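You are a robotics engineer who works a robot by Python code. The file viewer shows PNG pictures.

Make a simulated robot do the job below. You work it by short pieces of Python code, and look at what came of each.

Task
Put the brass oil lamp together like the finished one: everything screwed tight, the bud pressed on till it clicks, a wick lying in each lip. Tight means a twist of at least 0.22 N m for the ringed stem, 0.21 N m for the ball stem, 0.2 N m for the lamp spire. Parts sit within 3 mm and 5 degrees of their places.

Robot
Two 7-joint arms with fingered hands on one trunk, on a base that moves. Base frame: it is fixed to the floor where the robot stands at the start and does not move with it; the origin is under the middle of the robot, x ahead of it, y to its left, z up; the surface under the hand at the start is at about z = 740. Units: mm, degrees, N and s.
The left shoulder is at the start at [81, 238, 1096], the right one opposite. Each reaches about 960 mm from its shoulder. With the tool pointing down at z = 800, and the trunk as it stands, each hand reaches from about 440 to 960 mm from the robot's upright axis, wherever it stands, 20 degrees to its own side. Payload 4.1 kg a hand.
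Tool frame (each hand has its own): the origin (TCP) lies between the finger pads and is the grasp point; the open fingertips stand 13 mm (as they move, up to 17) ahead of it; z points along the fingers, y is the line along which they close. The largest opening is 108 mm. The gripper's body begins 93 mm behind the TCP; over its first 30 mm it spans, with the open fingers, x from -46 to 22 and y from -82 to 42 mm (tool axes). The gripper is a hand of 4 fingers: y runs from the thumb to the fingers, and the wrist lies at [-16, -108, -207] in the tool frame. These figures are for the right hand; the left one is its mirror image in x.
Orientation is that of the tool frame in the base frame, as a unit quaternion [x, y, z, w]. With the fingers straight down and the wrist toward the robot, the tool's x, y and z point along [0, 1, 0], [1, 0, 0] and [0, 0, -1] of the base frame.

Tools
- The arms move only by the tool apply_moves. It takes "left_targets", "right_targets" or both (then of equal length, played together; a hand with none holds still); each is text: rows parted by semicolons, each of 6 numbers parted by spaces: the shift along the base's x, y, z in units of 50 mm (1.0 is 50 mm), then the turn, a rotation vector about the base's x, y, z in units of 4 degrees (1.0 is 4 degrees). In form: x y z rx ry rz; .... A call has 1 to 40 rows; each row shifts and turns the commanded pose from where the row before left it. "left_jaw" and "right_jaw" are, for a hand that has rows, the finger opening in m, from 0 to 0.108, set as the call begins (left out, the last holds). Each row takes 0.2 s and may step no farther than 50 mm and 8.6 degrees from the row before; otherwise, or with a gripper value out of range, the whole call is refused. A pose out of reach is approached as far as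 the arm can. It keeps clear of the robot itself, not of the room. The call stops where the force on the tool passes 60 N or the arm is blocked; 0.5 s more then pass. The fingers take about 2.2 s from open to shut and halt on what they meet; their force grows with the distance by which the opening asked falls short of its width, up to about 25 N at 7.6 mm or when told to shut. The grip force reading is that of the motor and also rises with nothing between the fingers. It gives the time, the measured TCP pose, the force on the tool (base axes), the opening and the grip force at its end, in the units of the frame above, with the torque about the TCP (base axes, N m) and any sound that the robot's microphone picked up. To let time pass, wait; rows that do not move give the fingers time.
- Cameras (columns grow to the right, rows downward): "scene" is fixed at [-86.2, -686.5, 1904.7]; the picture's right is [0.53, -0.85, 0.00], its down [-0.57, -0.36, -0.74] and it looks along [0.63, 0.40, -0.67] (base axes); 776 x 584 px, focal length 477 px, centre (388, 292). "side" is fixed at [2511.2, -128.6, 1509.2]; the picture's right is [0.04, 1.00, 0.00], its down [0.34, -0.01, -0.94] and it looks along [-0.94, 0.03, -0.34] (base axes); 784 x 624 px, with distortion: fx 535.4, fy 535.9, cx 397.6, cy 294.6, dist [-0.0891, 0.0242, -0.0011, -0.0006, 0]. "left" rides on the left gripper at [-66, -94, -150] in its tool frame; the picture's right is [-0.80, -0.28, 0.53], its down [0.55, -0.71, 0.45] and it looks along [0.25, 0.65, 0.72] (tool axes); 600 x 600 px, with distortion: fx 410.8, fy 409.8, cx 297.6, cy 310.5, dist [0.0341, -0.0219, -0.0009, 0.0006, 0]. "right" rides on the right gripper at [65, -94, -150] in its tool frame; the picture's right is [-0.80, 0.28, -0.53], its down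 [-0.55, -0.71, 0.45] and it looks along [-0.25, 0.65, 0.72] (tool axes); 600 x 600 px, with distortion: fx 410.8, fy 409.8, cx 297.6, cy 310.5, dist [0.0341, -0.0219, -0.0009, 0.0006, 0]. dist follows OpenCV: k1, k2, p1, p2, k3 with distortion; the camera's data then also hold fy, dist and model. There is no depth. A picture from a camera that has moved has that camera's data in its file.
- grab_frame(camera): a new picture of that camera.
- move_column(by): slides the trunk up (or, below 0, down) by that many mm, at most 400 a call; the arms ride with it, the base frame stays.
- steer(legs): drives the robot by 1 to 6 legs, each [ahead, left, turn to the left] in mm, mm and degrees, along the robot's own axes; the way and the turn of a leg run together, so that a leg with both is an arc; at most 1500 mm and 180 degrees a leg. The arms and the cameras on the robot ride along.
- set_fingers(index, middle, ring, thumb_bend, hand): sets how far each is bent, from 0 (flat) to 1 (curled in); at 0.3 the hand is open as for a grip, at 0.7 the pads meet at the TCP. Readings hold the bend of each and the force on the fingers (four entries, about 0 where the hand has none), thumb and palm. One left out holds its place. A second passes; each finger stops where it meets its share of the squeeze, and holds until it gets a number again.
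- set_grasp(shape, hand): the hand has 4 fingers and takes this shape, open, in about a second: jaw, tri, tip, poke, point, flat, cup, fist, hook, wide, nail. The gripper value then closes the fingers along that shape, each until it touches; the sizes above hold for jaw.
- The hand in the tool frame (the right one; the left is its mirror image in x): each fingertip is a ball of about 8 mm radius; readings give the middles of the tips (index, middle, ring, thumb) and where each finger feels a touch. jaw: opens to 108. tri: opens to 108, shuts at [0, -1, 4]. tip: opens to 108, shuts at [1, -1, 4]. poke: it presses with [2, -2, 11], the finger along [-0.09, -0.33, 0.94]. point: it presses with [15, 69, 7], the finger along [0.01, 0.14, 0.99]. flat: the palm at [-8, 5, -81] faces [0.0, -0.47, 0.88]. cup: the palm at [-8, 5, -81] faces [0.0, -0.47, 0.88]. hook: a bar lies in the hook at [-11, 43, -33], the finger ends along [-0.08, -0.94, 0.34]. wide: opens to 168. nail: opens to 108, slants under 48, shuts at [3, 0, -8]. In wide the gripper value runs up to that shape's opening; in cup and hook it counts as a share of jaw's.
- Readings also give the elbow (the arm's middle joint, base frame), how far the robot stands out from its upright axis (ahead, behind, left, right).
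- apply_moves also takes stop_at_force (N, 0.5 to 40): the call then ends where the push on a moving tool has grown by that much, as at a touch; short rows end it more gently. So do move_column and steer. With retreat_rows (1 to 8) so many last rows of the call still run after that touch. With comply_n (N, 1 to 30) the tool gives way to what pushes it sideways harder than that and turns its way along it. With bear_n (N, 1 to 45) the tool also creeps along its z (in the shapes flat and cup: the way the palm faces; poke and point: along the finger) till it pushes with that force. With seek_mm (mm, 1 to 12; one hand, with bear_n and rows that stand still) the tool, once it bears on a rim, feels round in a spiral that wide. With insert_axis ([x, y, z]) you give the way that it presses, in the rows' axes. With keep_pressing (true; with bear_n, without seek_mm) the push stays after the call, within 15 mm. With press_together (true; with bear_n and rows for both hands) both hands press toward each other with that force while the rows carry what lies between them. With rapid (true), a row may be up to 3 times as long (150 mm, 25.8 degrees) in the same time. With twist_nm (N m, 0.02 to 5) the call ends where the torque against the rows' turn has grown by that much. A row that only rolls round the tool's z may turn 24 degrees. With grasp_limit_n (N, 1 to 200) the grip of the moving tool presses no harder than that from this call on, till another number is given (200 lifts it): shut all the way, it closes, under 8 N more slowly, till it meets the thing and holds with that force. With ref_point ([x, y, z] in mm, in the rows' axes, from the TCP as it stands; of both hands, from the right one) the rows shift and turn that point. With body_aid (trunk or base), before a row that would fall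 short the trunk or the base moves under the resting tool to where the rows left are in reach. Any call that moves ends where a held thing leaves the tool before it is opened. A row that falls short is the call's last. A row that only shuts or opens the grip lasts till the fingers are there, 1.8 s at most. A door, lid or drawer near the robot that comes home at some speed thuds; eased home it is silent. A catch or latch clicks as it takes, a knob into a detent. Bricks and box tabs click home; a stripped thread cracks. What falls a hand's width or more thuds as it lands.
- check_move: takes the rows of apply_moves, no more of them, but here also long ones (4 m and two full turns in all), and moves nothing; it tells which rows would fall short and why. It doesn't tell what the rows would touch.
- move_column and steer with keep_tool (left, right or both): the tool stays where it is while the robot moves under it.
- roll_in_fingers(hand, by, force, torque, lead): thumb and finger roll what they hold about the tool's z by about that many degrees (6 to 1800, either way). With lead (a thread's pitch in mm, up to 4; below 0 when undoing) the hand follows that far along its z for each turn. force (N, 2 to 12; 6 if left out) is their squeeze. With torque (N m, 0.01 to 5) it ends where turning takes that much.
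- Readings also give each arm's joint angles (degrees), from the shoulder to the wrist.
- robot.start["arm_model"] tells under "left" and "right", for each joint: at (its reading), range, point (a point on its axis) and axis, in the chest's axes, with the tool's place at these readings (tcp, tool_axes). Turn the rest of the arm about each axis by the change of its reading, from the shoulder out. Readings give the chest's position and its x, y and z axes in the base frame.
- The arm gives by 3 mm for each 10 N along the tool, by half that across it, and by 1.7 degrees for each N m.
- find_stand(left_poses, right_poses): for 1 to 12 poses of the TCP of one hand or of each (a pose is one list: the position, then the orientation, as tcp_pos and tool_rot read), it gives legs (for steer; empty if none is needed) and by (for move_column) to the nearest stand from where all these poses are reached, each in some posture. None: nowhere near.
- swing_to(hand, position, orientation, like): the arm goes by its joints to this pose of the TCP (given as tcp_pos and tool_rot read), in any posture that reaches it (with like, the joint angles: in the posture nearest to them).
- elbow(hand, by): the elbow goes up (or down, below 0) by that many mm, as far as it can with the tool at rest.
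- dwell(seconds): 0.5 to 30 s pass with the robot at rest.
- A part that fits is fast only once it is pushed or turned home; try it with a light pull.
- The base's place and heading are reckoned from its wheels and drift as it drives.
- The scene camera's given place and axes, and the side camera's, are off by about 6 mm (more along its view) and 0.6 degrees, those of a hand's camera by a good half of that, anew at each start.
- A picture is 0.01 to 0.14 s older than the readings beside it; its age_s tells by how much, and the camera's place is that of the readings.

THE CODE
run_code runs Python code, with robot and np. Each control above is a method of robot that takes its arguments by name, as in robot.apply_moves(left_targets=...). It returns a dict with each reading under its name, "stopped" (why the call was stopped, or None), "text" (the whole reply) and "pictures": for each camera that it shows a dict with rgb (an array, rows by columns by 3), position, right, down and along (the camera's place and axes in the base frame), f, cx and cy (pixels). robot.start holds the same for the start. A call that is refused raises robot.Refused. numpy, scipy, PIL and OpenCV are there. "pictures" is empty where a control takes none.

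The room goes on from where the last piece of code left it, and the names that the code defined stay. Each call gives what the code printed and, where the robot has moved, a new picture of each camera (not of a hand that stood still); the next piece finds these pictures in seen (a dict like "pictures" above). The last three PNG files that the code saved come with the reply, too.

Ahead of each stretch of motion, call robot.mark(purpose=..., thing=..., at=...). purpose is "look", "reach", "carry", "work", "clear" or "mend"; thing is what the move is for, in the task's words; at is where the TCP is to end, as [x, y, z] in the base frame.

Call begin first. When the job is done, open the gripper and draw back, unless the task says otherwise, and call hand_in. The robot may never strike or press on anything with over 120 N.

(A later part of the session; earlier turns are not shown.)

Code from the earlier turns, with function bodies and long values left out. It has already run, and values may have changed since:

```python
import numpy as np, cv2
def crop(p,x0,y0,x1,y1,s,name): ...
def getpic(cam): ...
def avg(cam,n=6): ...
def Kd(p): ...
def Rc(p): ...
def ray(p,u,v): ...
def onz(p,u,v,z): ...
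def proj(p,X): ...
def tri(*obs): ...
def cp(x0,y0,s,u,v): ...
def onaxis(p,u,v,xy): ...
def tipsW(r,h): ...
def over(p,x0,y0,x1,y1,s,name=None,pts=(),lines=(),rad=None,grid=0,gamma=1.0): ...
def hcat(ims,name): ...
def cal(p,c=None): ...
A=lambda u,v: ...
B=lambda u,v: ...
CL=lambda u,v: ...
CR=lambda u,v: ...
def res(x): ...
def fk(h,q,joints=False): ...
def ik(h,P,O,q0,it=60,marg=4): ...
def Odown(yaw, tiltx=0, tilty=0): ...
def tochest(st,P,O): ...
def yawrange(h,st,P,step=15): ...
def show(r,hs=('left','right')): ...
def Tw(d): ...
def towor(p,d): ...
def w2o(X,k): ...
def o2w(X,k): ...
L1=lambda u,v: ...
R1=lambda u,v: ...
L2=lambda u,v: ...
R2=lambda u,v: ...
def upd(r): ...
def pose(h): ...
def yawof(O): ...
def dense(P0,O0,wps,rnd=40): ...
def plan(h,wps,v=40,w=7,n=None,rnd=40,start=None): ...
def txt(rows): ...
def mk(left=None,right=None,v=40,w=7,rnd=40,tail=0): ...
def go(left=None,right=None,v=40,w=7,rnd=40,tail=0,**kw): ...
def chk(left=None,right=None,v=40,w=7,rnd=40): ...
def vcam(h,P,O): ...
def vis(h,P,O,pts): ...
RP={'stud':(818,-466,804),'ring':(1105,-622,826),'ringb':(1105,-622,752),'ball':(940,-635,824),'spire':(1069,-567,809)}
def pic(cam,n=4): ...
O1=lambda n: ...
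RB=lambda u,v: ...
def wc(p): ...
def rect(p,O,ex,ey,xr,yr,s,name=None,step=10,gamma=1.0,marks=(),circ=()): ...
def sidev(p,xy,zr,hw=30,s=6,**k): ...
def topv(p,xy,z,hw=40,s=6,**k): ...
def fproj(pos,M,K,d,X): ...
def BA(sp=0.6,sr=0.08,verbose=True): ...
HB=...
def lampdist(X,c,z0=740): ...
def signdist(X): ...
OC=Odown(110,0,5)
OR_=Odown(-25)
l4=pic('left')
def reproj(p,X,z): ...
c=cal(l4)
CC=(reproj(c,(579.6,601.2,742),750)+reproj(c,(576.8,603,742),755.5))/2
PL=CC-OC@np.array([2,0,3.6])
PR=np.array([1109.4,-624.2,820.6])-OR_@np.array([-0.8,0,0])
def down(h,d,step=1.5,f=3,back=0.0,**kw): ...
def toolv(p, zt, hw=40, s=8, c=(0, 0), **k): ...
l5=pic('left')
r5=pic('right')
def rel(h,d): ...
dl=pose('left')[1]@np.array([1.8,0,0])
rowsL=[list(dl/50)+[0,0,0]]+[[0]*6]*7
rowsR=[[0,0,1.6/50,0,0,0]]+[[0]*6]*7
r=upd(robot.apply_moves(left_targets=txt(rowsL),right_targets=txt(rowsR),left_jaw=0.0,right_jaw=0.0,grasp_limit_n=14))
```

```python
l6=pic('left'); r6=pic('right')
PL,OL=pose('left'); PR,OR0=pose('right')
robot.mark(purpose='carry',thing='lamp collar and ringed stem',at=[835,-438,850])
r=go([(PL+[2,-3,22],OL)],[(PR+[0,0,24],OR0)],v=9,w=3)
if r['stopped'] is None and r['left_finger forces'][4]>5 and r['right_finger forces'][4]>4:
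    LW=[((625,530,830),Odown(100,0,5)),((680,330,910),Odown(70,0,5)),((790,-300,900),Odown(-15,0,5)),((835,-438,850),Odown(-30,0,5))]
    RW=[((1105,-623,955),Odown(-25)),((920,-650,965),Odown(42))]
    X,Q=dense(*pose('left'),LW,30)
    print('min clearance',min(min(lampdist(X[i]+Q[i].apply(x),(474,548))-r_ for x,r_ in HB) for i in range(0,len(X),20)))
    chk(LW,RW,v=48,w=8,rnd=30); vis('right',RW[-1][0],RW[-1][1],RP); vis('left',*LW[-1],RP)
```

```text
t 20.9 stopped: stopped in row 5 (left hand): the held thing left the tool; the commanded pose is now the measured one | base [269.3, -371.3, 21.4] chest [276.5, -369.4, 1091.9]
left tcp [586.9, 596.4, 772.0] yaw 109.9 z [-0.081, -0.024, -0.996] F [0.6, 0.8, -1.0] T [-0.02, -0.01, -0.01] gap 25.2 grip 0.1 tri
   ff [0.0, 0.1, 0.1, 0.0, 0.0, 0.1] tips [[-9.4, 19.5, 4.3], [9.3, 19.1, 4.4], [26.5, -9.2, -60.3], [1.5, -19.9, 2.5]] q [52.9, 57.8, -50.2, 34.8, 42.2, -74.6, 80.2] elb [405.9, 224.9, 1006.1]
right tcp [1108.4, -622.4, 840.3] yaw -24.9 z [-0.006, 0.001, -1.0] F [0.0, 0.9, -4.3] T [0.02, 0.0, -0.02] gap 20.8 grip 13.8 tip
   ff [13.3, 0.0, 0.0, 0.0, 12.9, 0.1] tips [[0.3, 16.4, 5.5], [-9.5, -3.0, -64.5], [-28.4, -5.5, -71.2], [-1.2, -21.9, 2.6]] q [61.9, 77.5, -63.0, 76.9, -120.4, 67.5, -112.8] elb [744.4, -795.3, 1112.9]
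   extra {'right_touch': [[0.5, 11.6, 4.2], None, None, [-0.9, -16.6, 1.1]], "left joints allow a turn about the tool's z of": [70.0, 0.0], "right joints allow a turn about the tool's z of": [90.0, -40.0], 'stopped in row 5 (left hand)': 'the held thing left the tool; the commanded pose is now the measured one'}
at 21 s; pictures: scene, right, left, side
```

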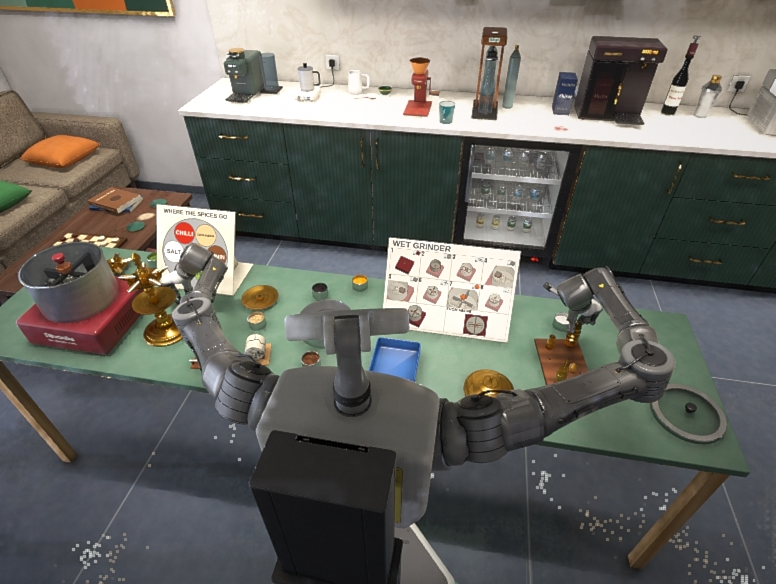

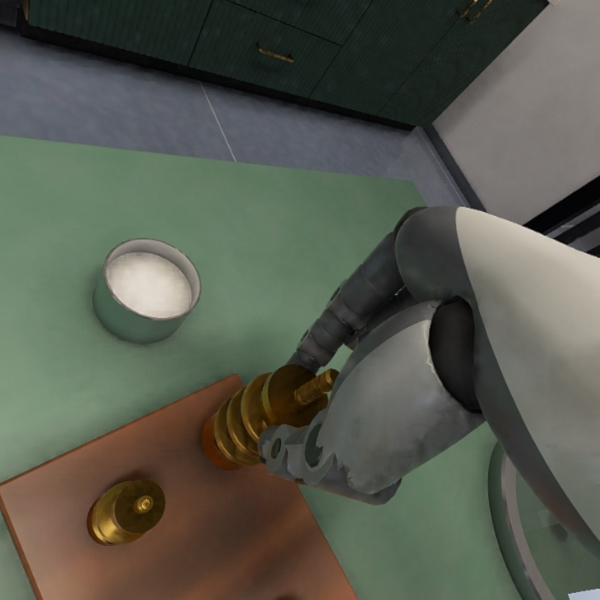

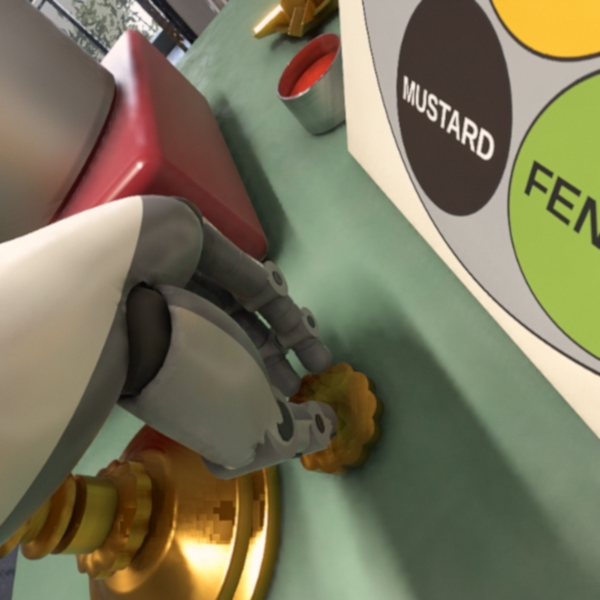

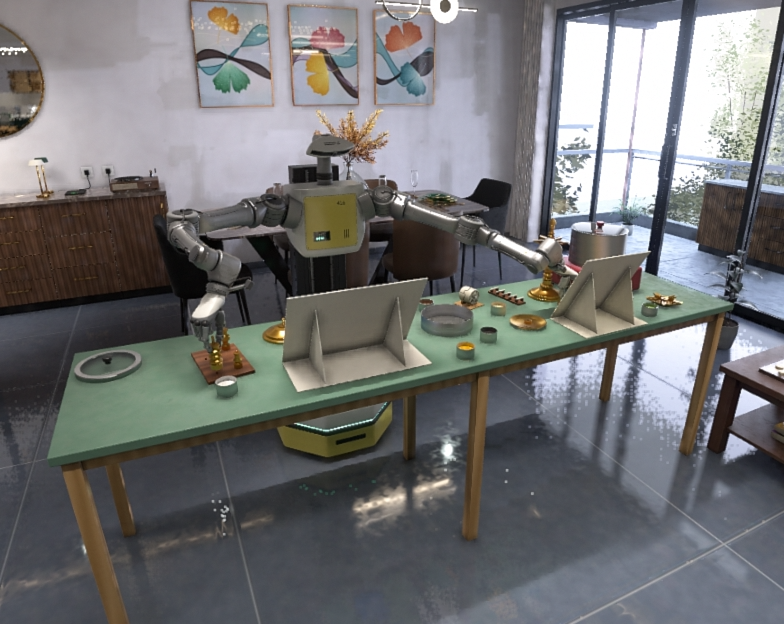

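```python
l7=pic('left'); r7=pic('right')
hcat([topv(cal(l6),(585,598),749,hw=40,s=8,circ=[(585,598,26.5)],gamma=.7),topv(cal(l7),(585,598),749,hw=40,s=8,circ=[(585,598,26.5)],gamma=.7)],'a.png')
hcat([sidev(cal(l7),(475.5,547.5),(735,830),hw=45,s=8,gamma=.8),over(l6,255,320,375,470,6,gamma=.6,grid=10)],'b.png')
for tx in (-2,2): print(tx,Odown(110,tx,3)@np.array([0,-32,0]))
```

```text
-2 [ 10.9 -30.1  -1.1]
2 [ 10.9 -30.1   1.1]
at 22 s; pictures: a.png, b.png
```

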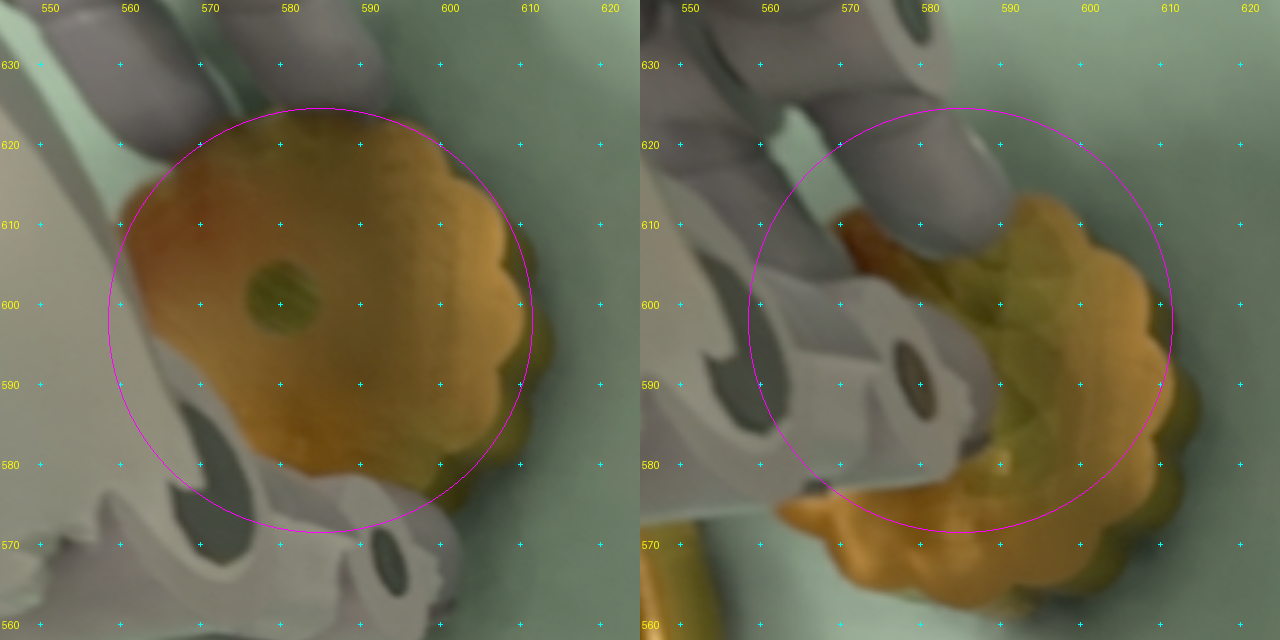

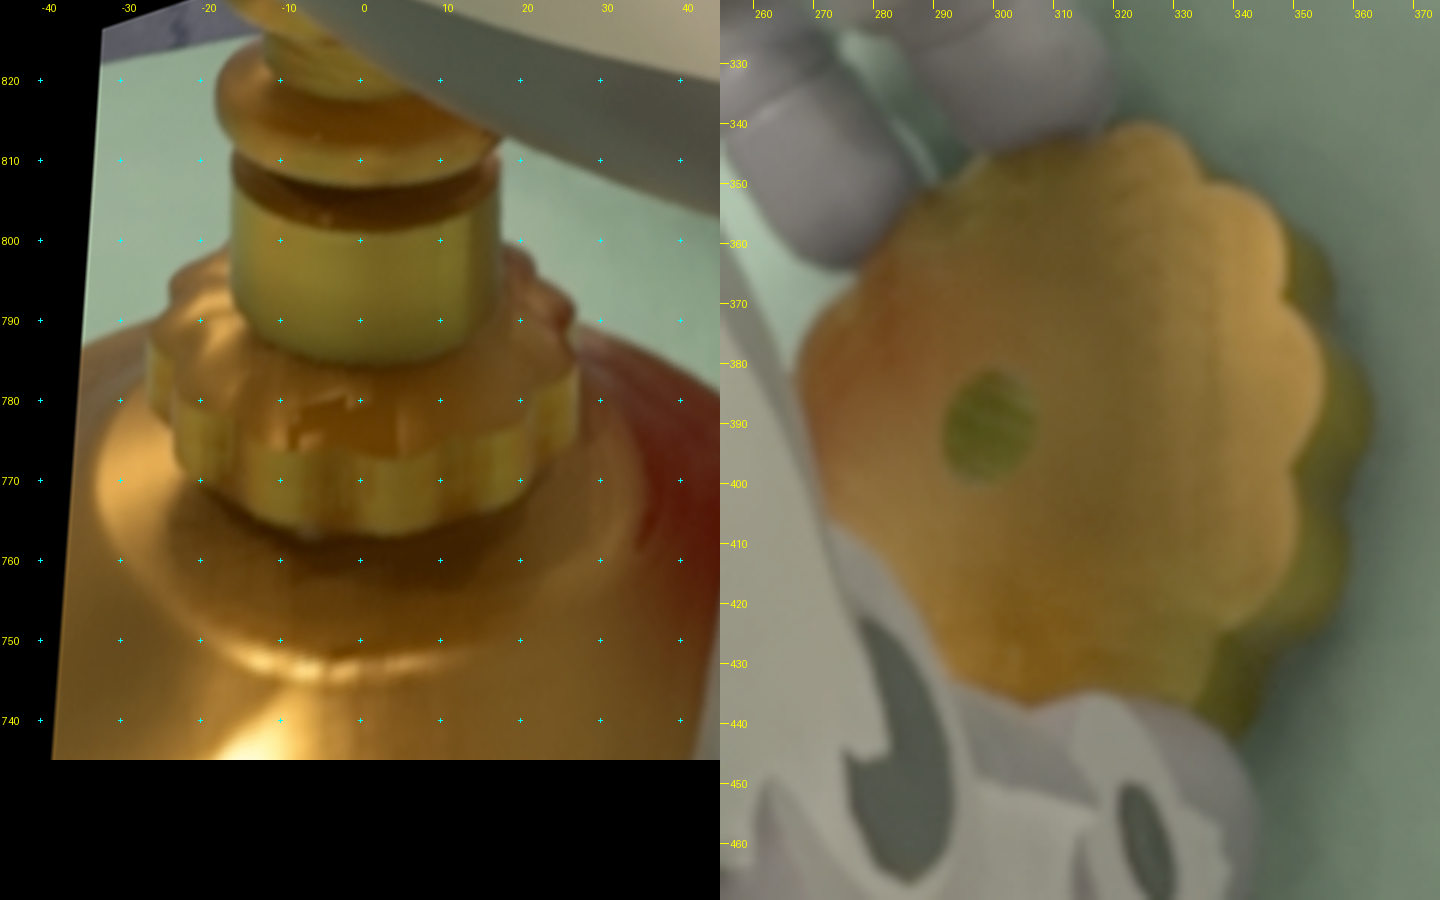

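```python
OC=Odown(114,-2.2,3); CC=np.array([585.3,588.7,749])
PL=CC-OC@np.array([2,-0.5,3.6])
print('clear',min(lampdist(PL+OC@np.array(x),(475,548))-r_ for x,r_ in HB))
robot.mark(purpose='mend',thing='lamp collar',at=list(map(float,PL)))
r=go([((PL[0],PL[1],768),OC)],v=8,w=2,tail=4,left_jaw=0.070)
r=go([((PL[0],PL[1],757),OC)],v=8,w=2)
r=down('left',7,1.0,4.5)
l8=pic('left'); toolv(l8,4,circ=[(2,-0.5,26.5)],gamma=.7,name='a.png')
```

```text
clear 16.74262193498805
t 24.1 stopped: None | base [269.3, -371.3, 21.4] chest [276.2, -369.5, 1091.9]
left tcp [587.4, 590.3, 768.3] yaw 113.8 z [-0.065, 0.017, -0.998] F [-1.2, 0.1, 0.6] T [-0.01, -0.02, 0.02] gap 71.9 grip 0.1 tri
   ff [0.0, 0.0, 0.0, 0.0, 0.0, 0.0] tips [[-9.8, 41.1, 3.9], [10.9, 43.2, 3.8], [26.5, -9.2, -60.3], [5.5, -42.7, 3.2]] q [50.2, 58.9, -48.8, 40.7, 39.4, -77.7, 88.1] elb [393.2, 231.4, 1001.8]
   extra {'left_mean force': [0.14, -0.2, 0.13], 'right_mean force': [-0.16, 0.01, -4.75], 'right_touch': [[0.4, 12.7, 3.8], None, None, [0.1, -16.6, 1.6]], "left joints allow a turn about the tool's z of": [90.0, -10.0]}
t 26.2 stopped: None | base [269.3, -371.3, 21.4] chest [276.2, -369.5, 1091.9]
left tcp [586.5, 589.4, 757.8] yaw 114.3 z [-0.061, 0.007, -0.998] F [0.2, -0.1, -0.1] T [0.02, 0.02, 0.0] gap 71.9 grip 0.1 tri
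   ff [0.1, 0.0, 0.1, 0.0, 0.0, 0.1] tips [[-9.8, 41.1, 3.9], [10.9, 43.2, 3.8], [26.5, -9.2, -60.3], [5.5, -42.7, 3.2]] q [50.2, 57.7, -49.0, 38.4, 39.5, -76.6, 88.0] elb [396.7, 225.9, 996.0]
   extra {'right_touch': [[1.0, 12.2, 3.8], None, None, [0.0, -17.0, 1.7]], "left joints allow a turn about the tool's z of": [80.0, 0.0]}
t 28.1 stopped: stopped in row 7 (left hand): the force on the tool changed by as much as was asked; the commanded pose now lies on the row's line, as far along as the tool got | base [269.3, -371.3, 21.4] chest [276.2, -369.8, 1091.9]
left tcp [585.5, 587.5, 753.1] yaw 114.4 z [-0.061, 0.007, -0.998] F [0.8, 1.0, 1.7] T [-0.09, -0.07, 0.01] gap 70.2 grip 0.0 tri
   ff [0.0, 0.0, 0.1, 0.1, 1.7, 0.0] tips [[-9.8, 41.1, 3.9], [10.9, 43.2, 3.8], [26.5, -9.2, -60.3], [5.5, -42.7, 3.2]] q [50.0, 57.5, -48.8, 38.2, 39.5, -76.3, 88.0] elb [400.3, 224.0, 995.4]
   extra {'left_touch': [None, None, None, [0.7, -48.0, 11.6]], 'right_touch': [[1.0, 11.8, 3.4], None, None, [0.0, -17.7, 1.9]], "left joints allow a turn about the tool's z of": [80.0, 0.0], 'stopped in row 7 (left hand)': "the force on the tool changed by as much as was asked; the commanded pose now lies on the row's line, as far along as the tool got"}
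at 28 s; pictures: scene, left, side, a.png
```

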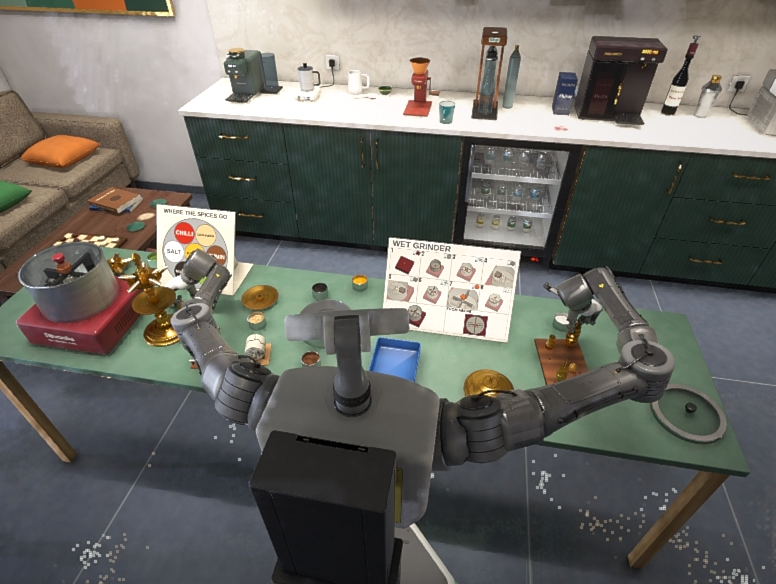

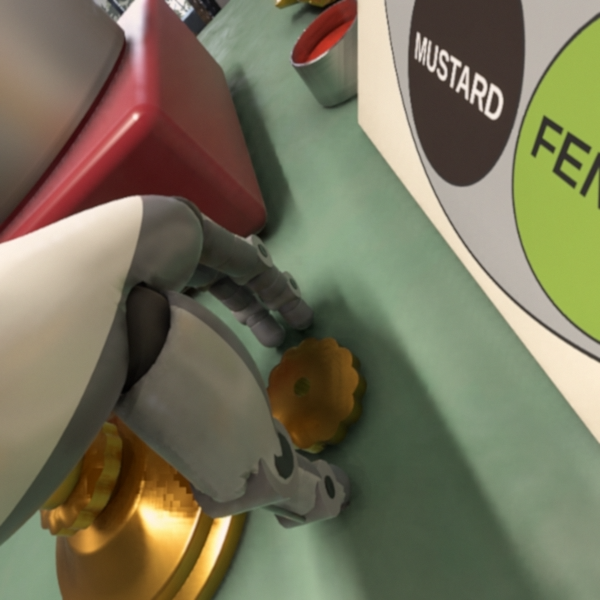

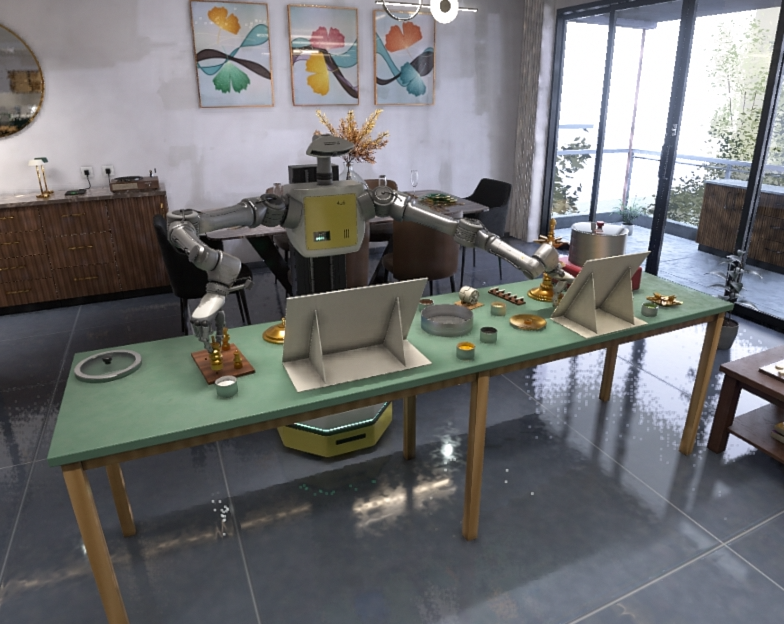

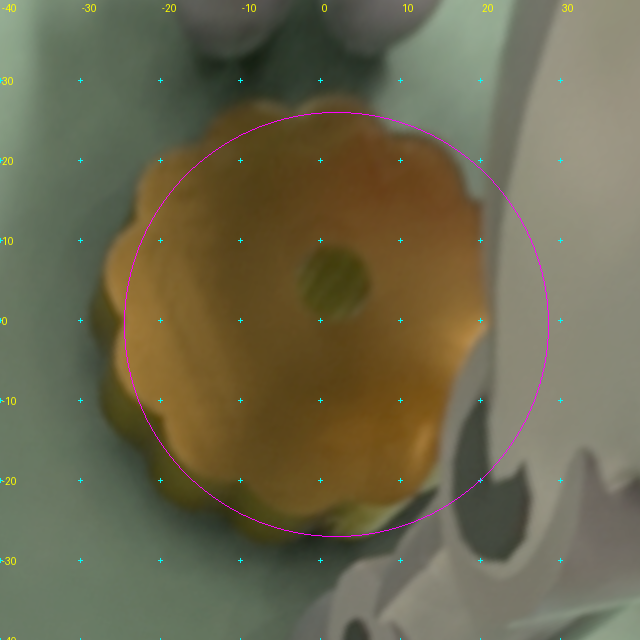

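```python
dl=pose('left')[1]@np.array([-2.5,1.3,0]); dl[2]=0
rowsL=[list(dl/50)+[0,0,0]]+[[0]*6]*8
r=upd(robot.apply_moves(left_targets=txt(rowsL),left_jaw=0.0,grasp_limit_n=11,bear_n=4.5)); show(r,['left'])
l9=pic('left')
PL,OL=pose('left')
robot.mark(purpose='carry',thing='lamp collar',at=[835,-438,850])
r=go([(PL+[2,-2,20],OL)],v=6,w=3,tail=2)
```

```text
t 30.4 stopped: None | base [269.3, -371.3, 21.4] chest [275.5, -369.6, 1093.7]
left tcp [588.7, 591.6, 754.0] yaw 114.3 z [-0.06, 0.003, -0.998] F [0.3, -1.1, 4.5] T [-0.19, -0.06, 0.0] gap 44.8 grip 11.3 tri
   ff [5.0, 4.7, 0.0, 0.0, 14.8, 0.0] tips [[-10.3, 26.1, 3.6], [8.8, 27.9, 4.5], [27.0, -6.8, -67.9], [3.6, -35.1, 3.7]] q [51.4, 56.3, -49.5, 34.8, 39.8, -75.0, 86.7] elb [409.6, 223.4, 995.4]
   extra {'left_mean force': [-0.08, -1.08, 2.66], 'left_touch': [[-7.7, 21.2, 4.3], [7.9, 22.8, 5.0], None, [3.9, -32.3, 6.2]], 'right_mean force': [0.09, -0.21, -4.67], 'right_touch': [[0.6, 12.2, 4.5], None, None, [-0.1, -16.6, 2.0]], "left joints allow a turn about the tool's z of": [80.0, 0.0]}
t 32.5 stopped: None | base [269.3, -371.3, 21.4] chest [276.8, -367.7, 1092.8]
left tcp [589.9, 589.2, 770.8] yaw 114.4 z [-0.058, 0.012, -0.998] F [0.0, -0.1, -2.4] T [0.04, 0.03, -0.05] gap 44.0 grip 10.7 tri
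   ff [5.7, 4.4, 0.0, 0.1, 9.9, 0.0] tips [[-10.3, 26.1, 3.6], [8.8, 27.9, 4.5], [27.7, -3.9, -71.1], [3.6, -35.1, 3.7]] q [50.7, 58.5, -48.0, 39.8, 38.9, -78.0, 87.8] elb [397.6, 229.5, 1002.6]
   extra {'left_mean force': [0.37, 0.2, -1.44], 'left_touch': [[-7.7, 21.1, 3.5], [7.5, 23.1, 5.4], None, [3.8, -29.6, 2.6]], 'right_mean force': [-0.03, -0.16, -4.7], 'right_touch': [[0.1, 12.3, 4.2], None, None, [0.1, -15.3, 1.9]], "left joints allow a turn about the tool's z of": [90.0, -10.0]}
at 32 s; pictures: scene, left, side
```

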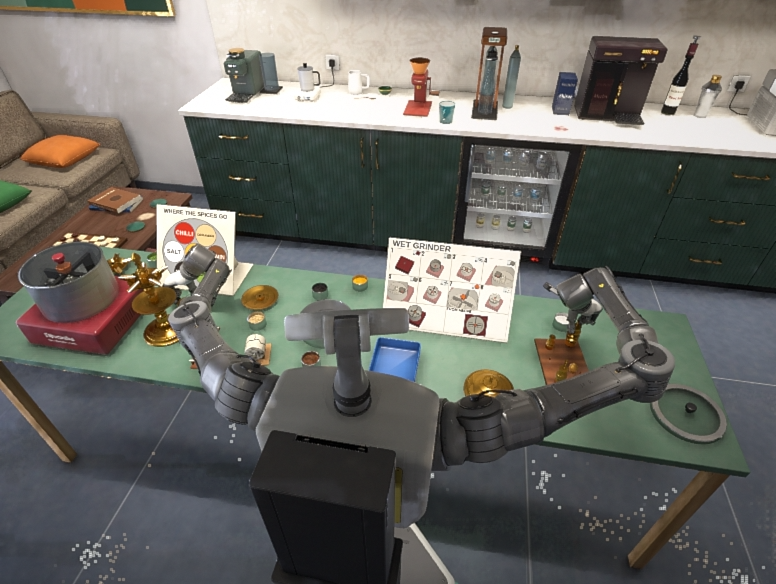

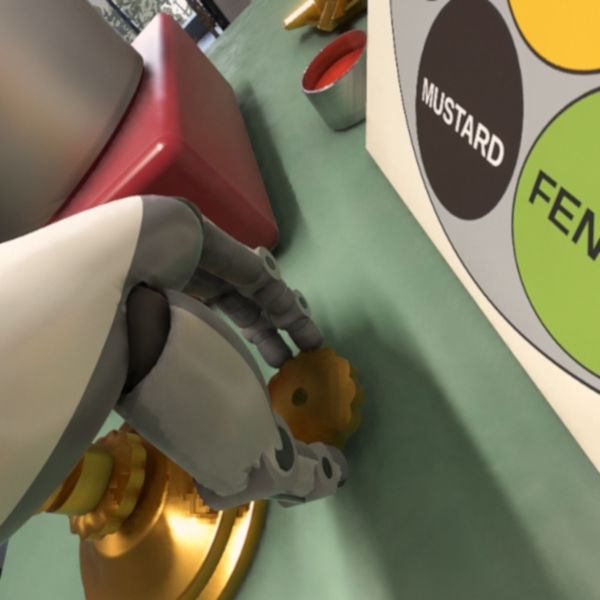

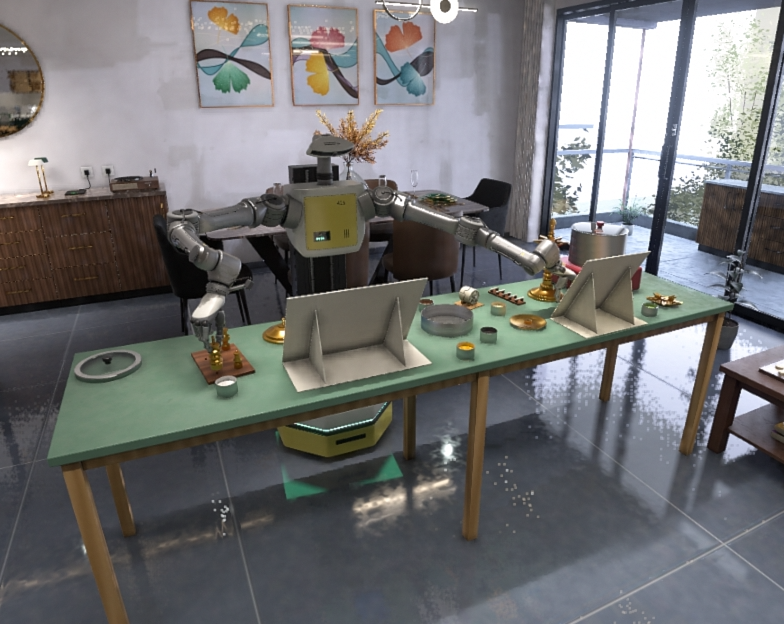

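```python
l10=pic('left')
Oc=lambda y:Odown(y,-1.8,3)
LW=[((625,530,830),Oc(104)),((680,330,905),Oc(70)),((790,-300,895),Oc(-15)),((835,-438,848),Oc(-30))]
RW=[((1105,-623,955),Odown(-25)),((925,-655,965),Odown(42))]
X,Q=dense(*pose('left'),LW,25)
print('min clearance',min(min(lampdist(X[i]+Q[i].apply(x),(475,548))-r_ for x,r_ in HB) for i in range(0,len(X),20)))
c=robot.check_move(**mk(LW,RW,42,7,25)); print(c['text']); vis('right',RW[-1][0],RW[-1][1],RP); vis('left',*LW[-1],RP)
if c['text'].startswith('every row'):
    r=go(LW,RW,v=42,w=7,rnd=25)
```

```text
min clearance 13.953476624324594
right hand would fall short: row 23, 24, 25, 26, 27, 28 (row 23: joint 7 at its end (1 is at the shoulder); short by 7.0 mm and 3.0 degrees; another posture of the arm reaches the last pose; with body_aid the robot looks for a place from which the rows are in reach)
left fingertips at the last pose, as now bent (base frame): [[853.0, -459.0, 845.0], [864.0, -444.0, 846.0], [841.0, -415.0, 921.0], [807.0, -417.0, 845.0]]
right fingertips at the last pose, as now bent (base frame): [[937.0, -645.0, 961.0], [929.0, -665.0, 1029.0], [940.0, -680.0, 1036.0], [909.0, -671.0, 962.0]]
right (925, -655, 965) 42 stud(-70,256) m-70 d372 | ring(340,355) m10 d414 | ringb(300,379) m33 d469 | ball(194,424) m95 d320 | spire(282,320) m27 d412
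left (835, -438, 848) -30 stud(400,383) m117 d218 | ring(244,117) m106 d461 | ringb(288,167) m87 d493 | ball(374,98) m98 d339 | spire(244,176) m61 d419
at 32 s; pictures: scene, side
```

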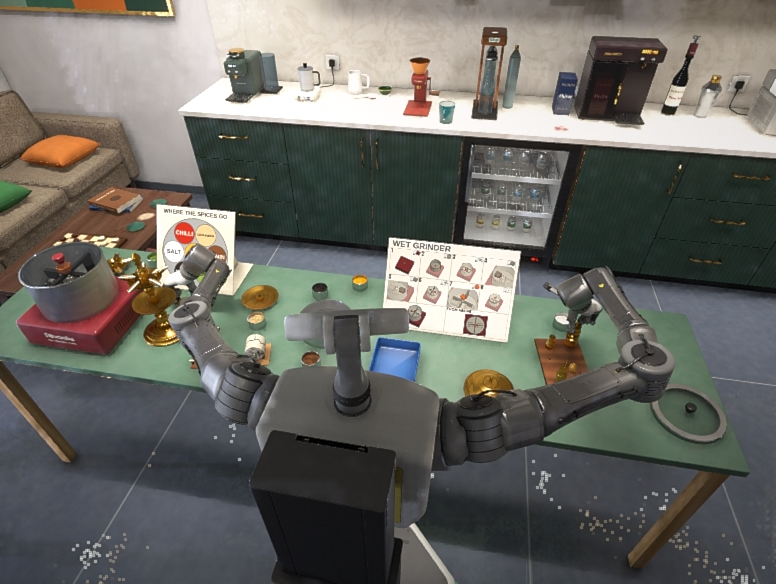

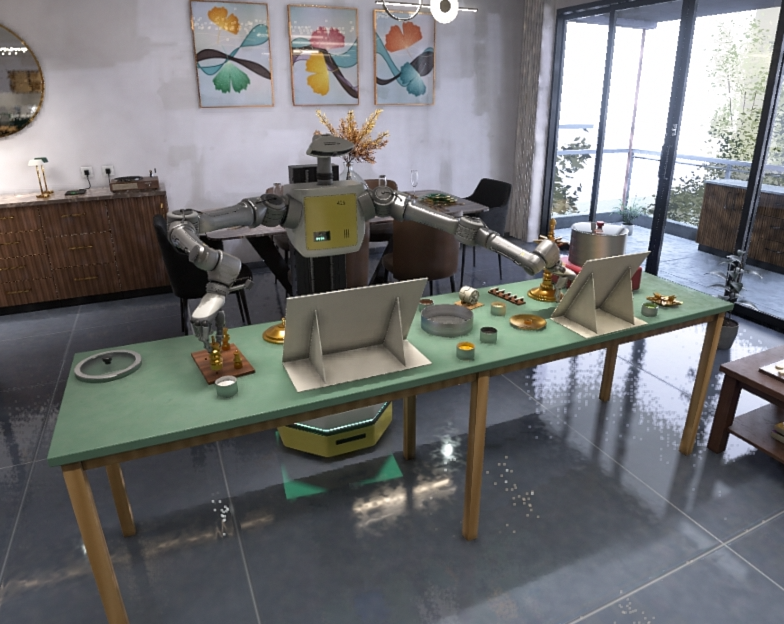

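```python
LW=[((630,535,825),Oc(106)),((680,330,905),Oc(70)),((790,-300,895),Oc(-15)),((835,-438,848),Oc(-30))]
RW=[((1105,-623,950),Odown(-25)),((990,-600,955),Odown(0))]
c=robot.check_move(**mk(LW,RW,42,7,25)); print(c['text'][:200]); vis('left',*LW[-1],{'top':(990,-600,985),'bot':(990,-600,882)})
if c['text'].startswith('every row'):
    r=go(LW,RW,v=42,w=7,rnd=25)
    l11=pic('left'); r11=pic('right')
    hcat([topv(cal(l11),(818,-470),804,hw=40,s=8,circ=[(818,-470,3.75)],gamma=.7),toolv(l11,-0.5,circ=[(2,-3.5,4.5)],gamma=.7)],'a.png')
```

```text
every row is in reach
left fingertips at the last pose, as now bent (base frame): [[853.0, -460.0, 845.0], [864.0, -445.0, 847.0], [841.0, -415.0, 921.0], [807.0, -418.0, 845.0]]
right fingertips at t
left (835, -438, 848) -30 top(132,-81) m-81 d316 | bot(258,77) m77 d335
t 34.7 stopped: stopped in row 9 (left hand): the held thing left the tool; the commanded pose is now the measured one | base [269.3, -371.3, 21.4] chest [276.8, -368.4, 1092.1]
left tcp [672.0, 364.3, 889.6] yaw 76.3 z [-0.046, 0.052, -0.998] F [-0.4, 1.1, -0.1] T [0.01, -0.01, -0.01] gap 19.3 grip 0.1 tri
   ff [0.0, 0.1, 0.0, 0.0, 0.0, 0.0] tips [[-10.1, 17.2, 4.7], [9.3, 17.9, 3.3], [26.5, -7.3, -60.1], [0.5, -21.2, 2.5]] q [41.4, 73.6, -38.8, 105.4, 42.3, -96.1, 87.4] elb [299.0, 261.0, 1040.4]
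right tcp [1107.3, -620.7, 900.6] yaw -24.8 z [-0.006, 0.001, -1.0] F [0.4, 1.2, -4.4] T [-0.02, 0.0, 0.0] gap 20.5 grip 13.6 tip
   ff [13.4, 0.0, 0.0, 0.0, 13.3, 0.0] tips [[-0.4, 15.8, 5.4], [-9.5, -3.0, -64.5], [-28.4, -5.5, -71.2], [-1.2, -21.9, 2.6]] q [66.2, 80.0, -61.4, 78.0, -117.6, 72.7, -116.1] elb [739.8, -800.2, 1137.8]
   extra {'right_touch': [[0.1, 12.2, 3.9], None, None, [-0.1, -15.7, 2.4]], "left joints allow a turn about the tool's z of": [170.0, -100.0], "right joints allow a turn about the tool's z of": [100.0, -40.0], 'stopped in row 9 (left hand)': 'the held thing left the tool; the commanded pose is now the measured one'}
at 35 s; pictures: scene, right, left, side, a.png
```

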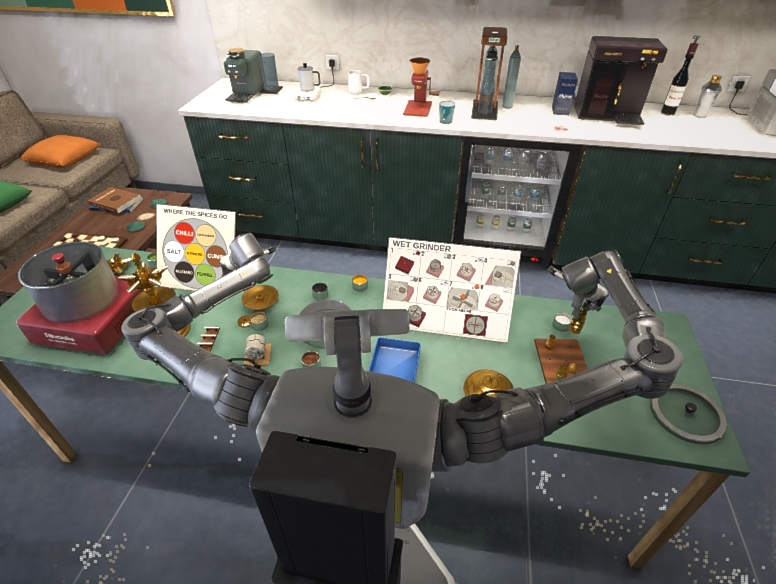

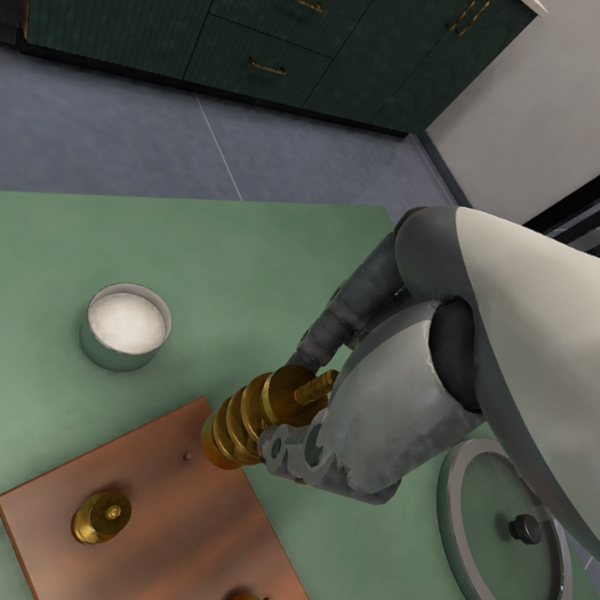

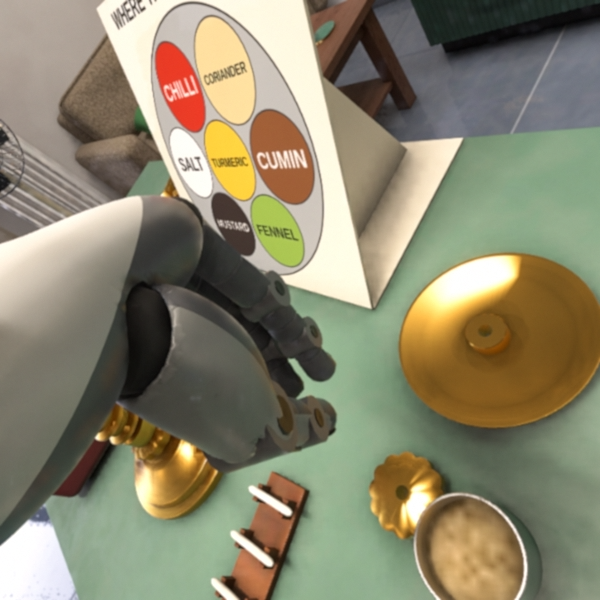

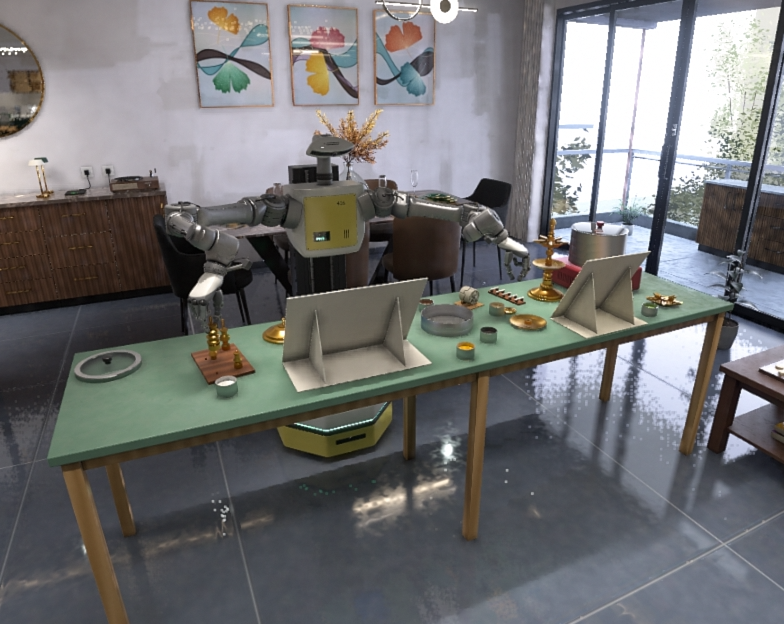

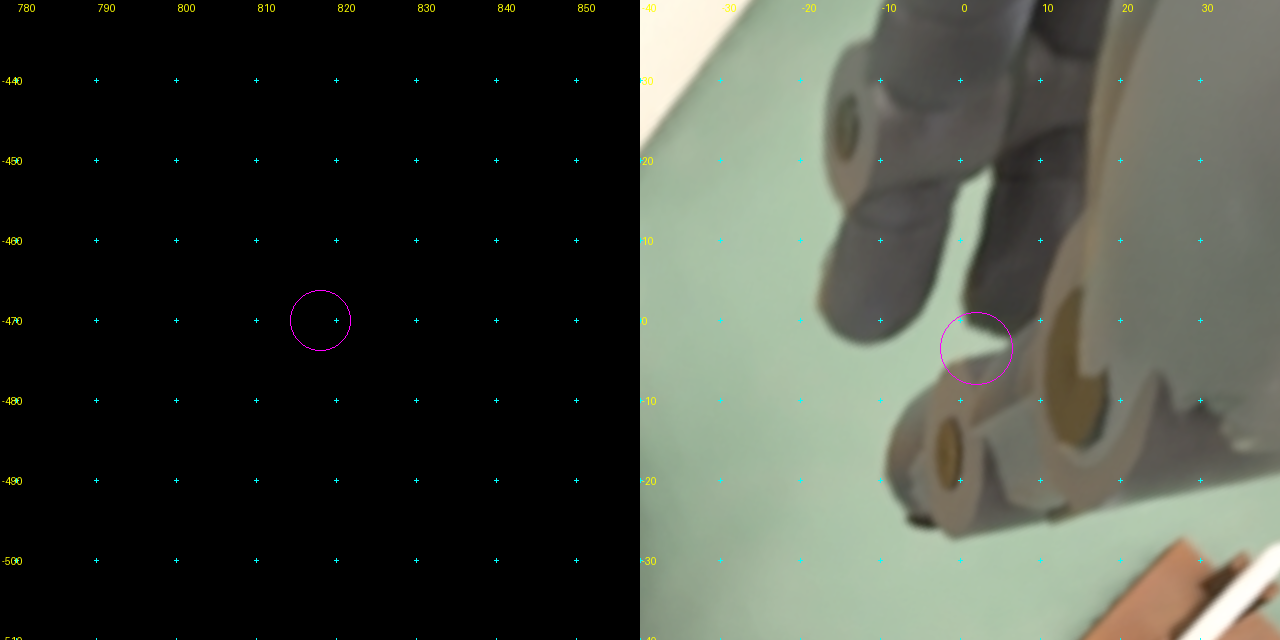

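```python
c=cal(l11)
print('collar',onz(c,400.5,492.5,754),'cup',onz(c,471,552,777),O1('cori'),'dish',onz(c,485.5,331,756),O1('dishhole'))
hcat([toolv(l9,4,gamma=.7,hw=35),toolv(l10,4,gamma=.7,hw=35)],'a.png')
hcat([topv(c,(650,330),749,hw=70,s=5),topv(c,(657,305),777,hw=45,s=6,circ=[(657,305.5,30.5)])],'b.png')
robot.mark(purpose='mend',thing='lamp collar',at=[637,358,790])
r=upd(robot.set_grasp(shape='nail',hand='left')); show(r,['left'])
```

```text
collar [642.5 353.4 754. ] cup [661.2 299.  777. ] [657.  305.2 775.3] dish [760.6 393.  756. ] [759.4 393.3 757.1]
t 36.1 stopped: None | base [269.3, -371.3, 21.4] chest [275.1, -370.2, 1091.9]
left tcp [670.7, 364.6, 889.2] yaw 76.4 z [-0.05, 0.054, -0.997] F [-0.3, -0.1, -0.1] T [0.02, -0.03, 0.02] gap 102.2 grip 0.0 nail
   ff [0.0, 0.0, 0.0, 0.0, 0.0, 0.0] tips [[-2.5, 57.1, 4.3], [9.3, -5.2, -48.1], [26.5, -7.3, -60.1], [7.2, -60.1, 1.3]] q [41.4, 73.6, -38.8, 105.4, 42.3, -96.1, 87.5] elb [299.8, 259.9, 1039.9]
   extra {'right_touch': [[0.3, 12.0, 3.3], None, None, [0.4, -16.6, 2.5]]}
at 36 s; pictures: scene, left, side, a.png, b.png
```

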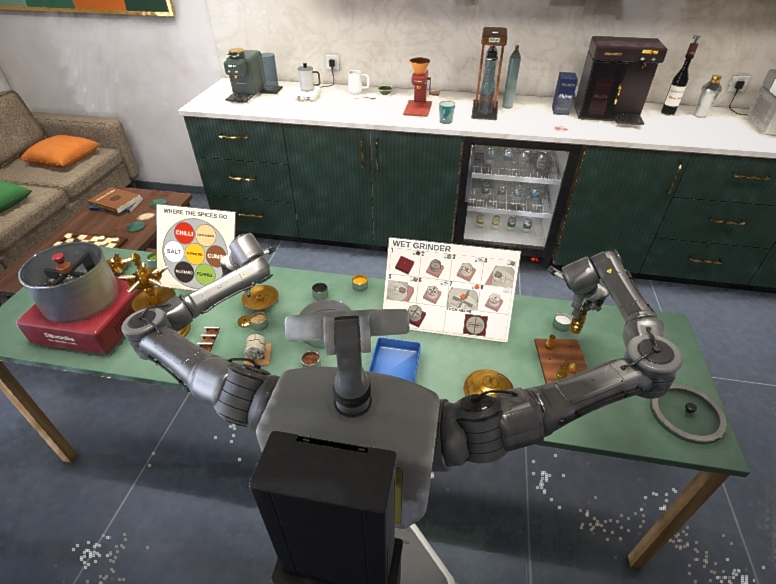

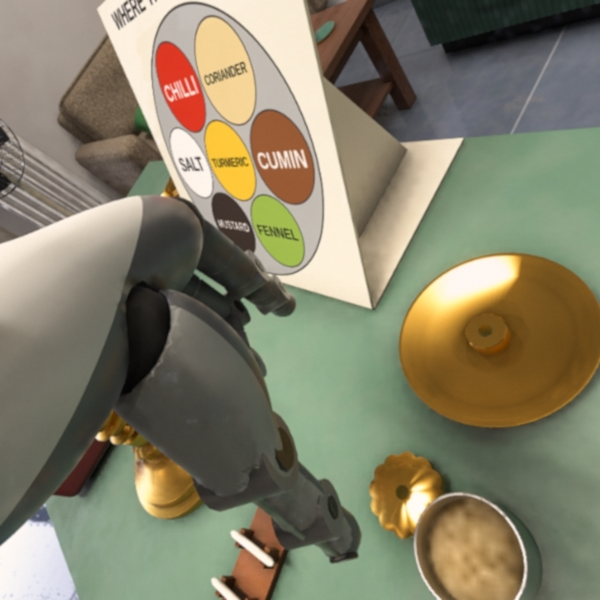

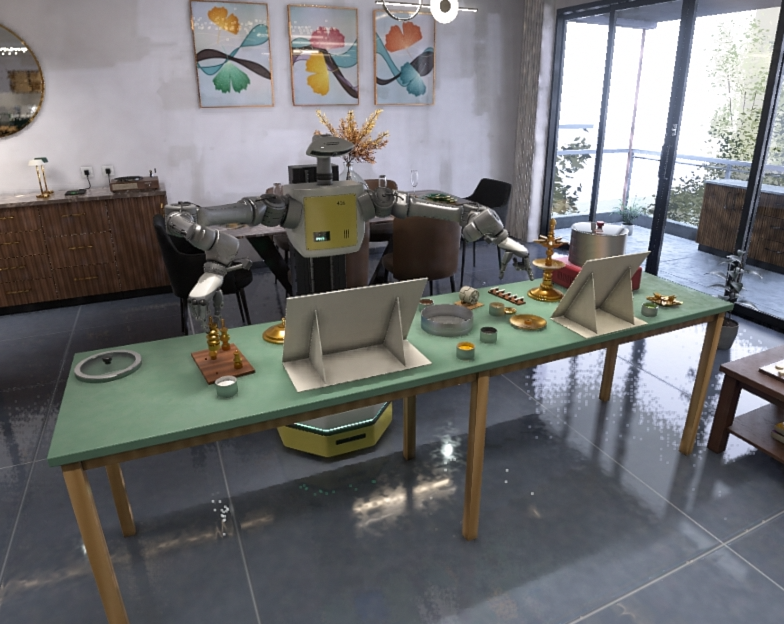

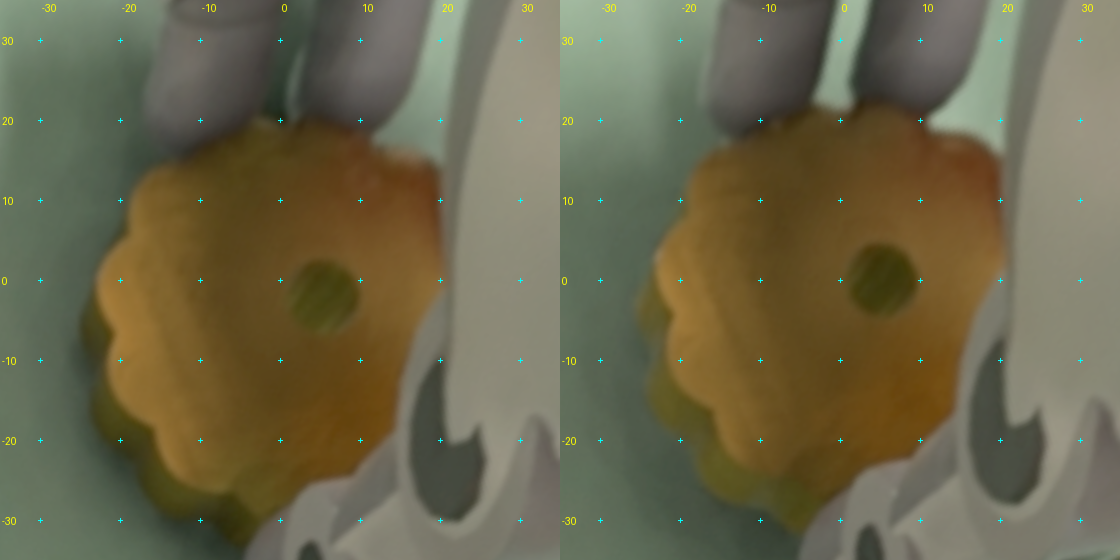

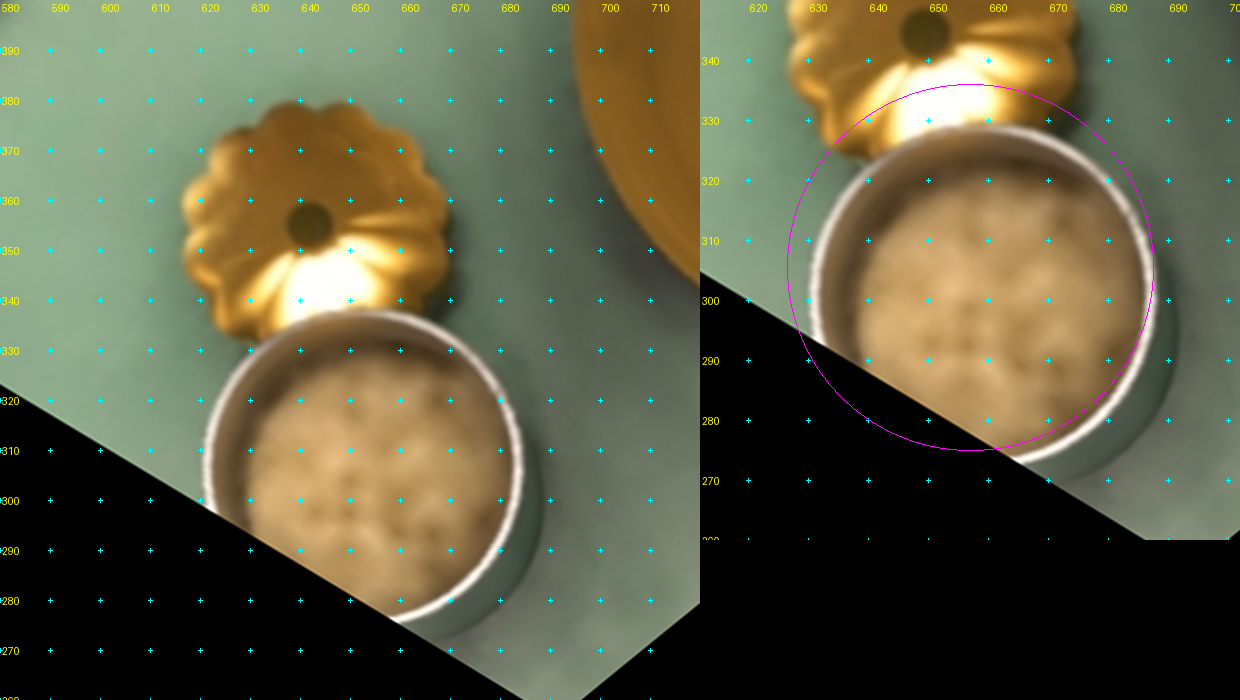

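```python
CC=np.array([643,353.3,749]); OC=Odown(18)
PL=CC-OC@np.array([2,0,0])
r=go([((PL[0]+3,PL[1]+2,820),Odown(30)),((PL[0],PL[1],778),OC)],v=30,w=7.5,rnd=15,left_jaw=0.056)
l12=pic('left'); sd3=pic('side',6)
hcat([over(l12,230,270,400,530,3.5,gamma=.7,grid=20),topv(cal(l12),CC,749,hw=45,s=7,circ=[(643,353.3,26.5)],gamma=.7)],'a.png')
```

```text
t 39.2 stopped: None | base [269.3, -371.3, 21.4] chest [274.7, -370.1, 1091.9]
left tcp [644.6, 353.2, 778.4] yaw 17.8 z [0.002, -0.007, -1.0] F [0.0, -0.7, 0.0] T [-0.03, 0.02, 0.01] gap 55.2 grip 0.0 nail
   ff [0.0, 0.0, 0.1, 0.0, 0.0, 0.0] tips [[0.2, 35.7, -4.8], [9.6, -4.2, -51.3], [26.5, -7.3, -60.1], [3.1, -35.8, -4.5]] q [21.9, 83.3, -36.5, 103.5, 63.3, -42.3, 30.3] elb [204.4, 257.2, 1050.4]
   extra {'right_touch': [[-0.4, 11.9, 4.6], None, None, [-0.2, -16.1, 2.1]], "left joints allow a turn about the tool's z of": [180.0, -150.0]}
at 39 s; pictures: scene, left, side, a.png
```

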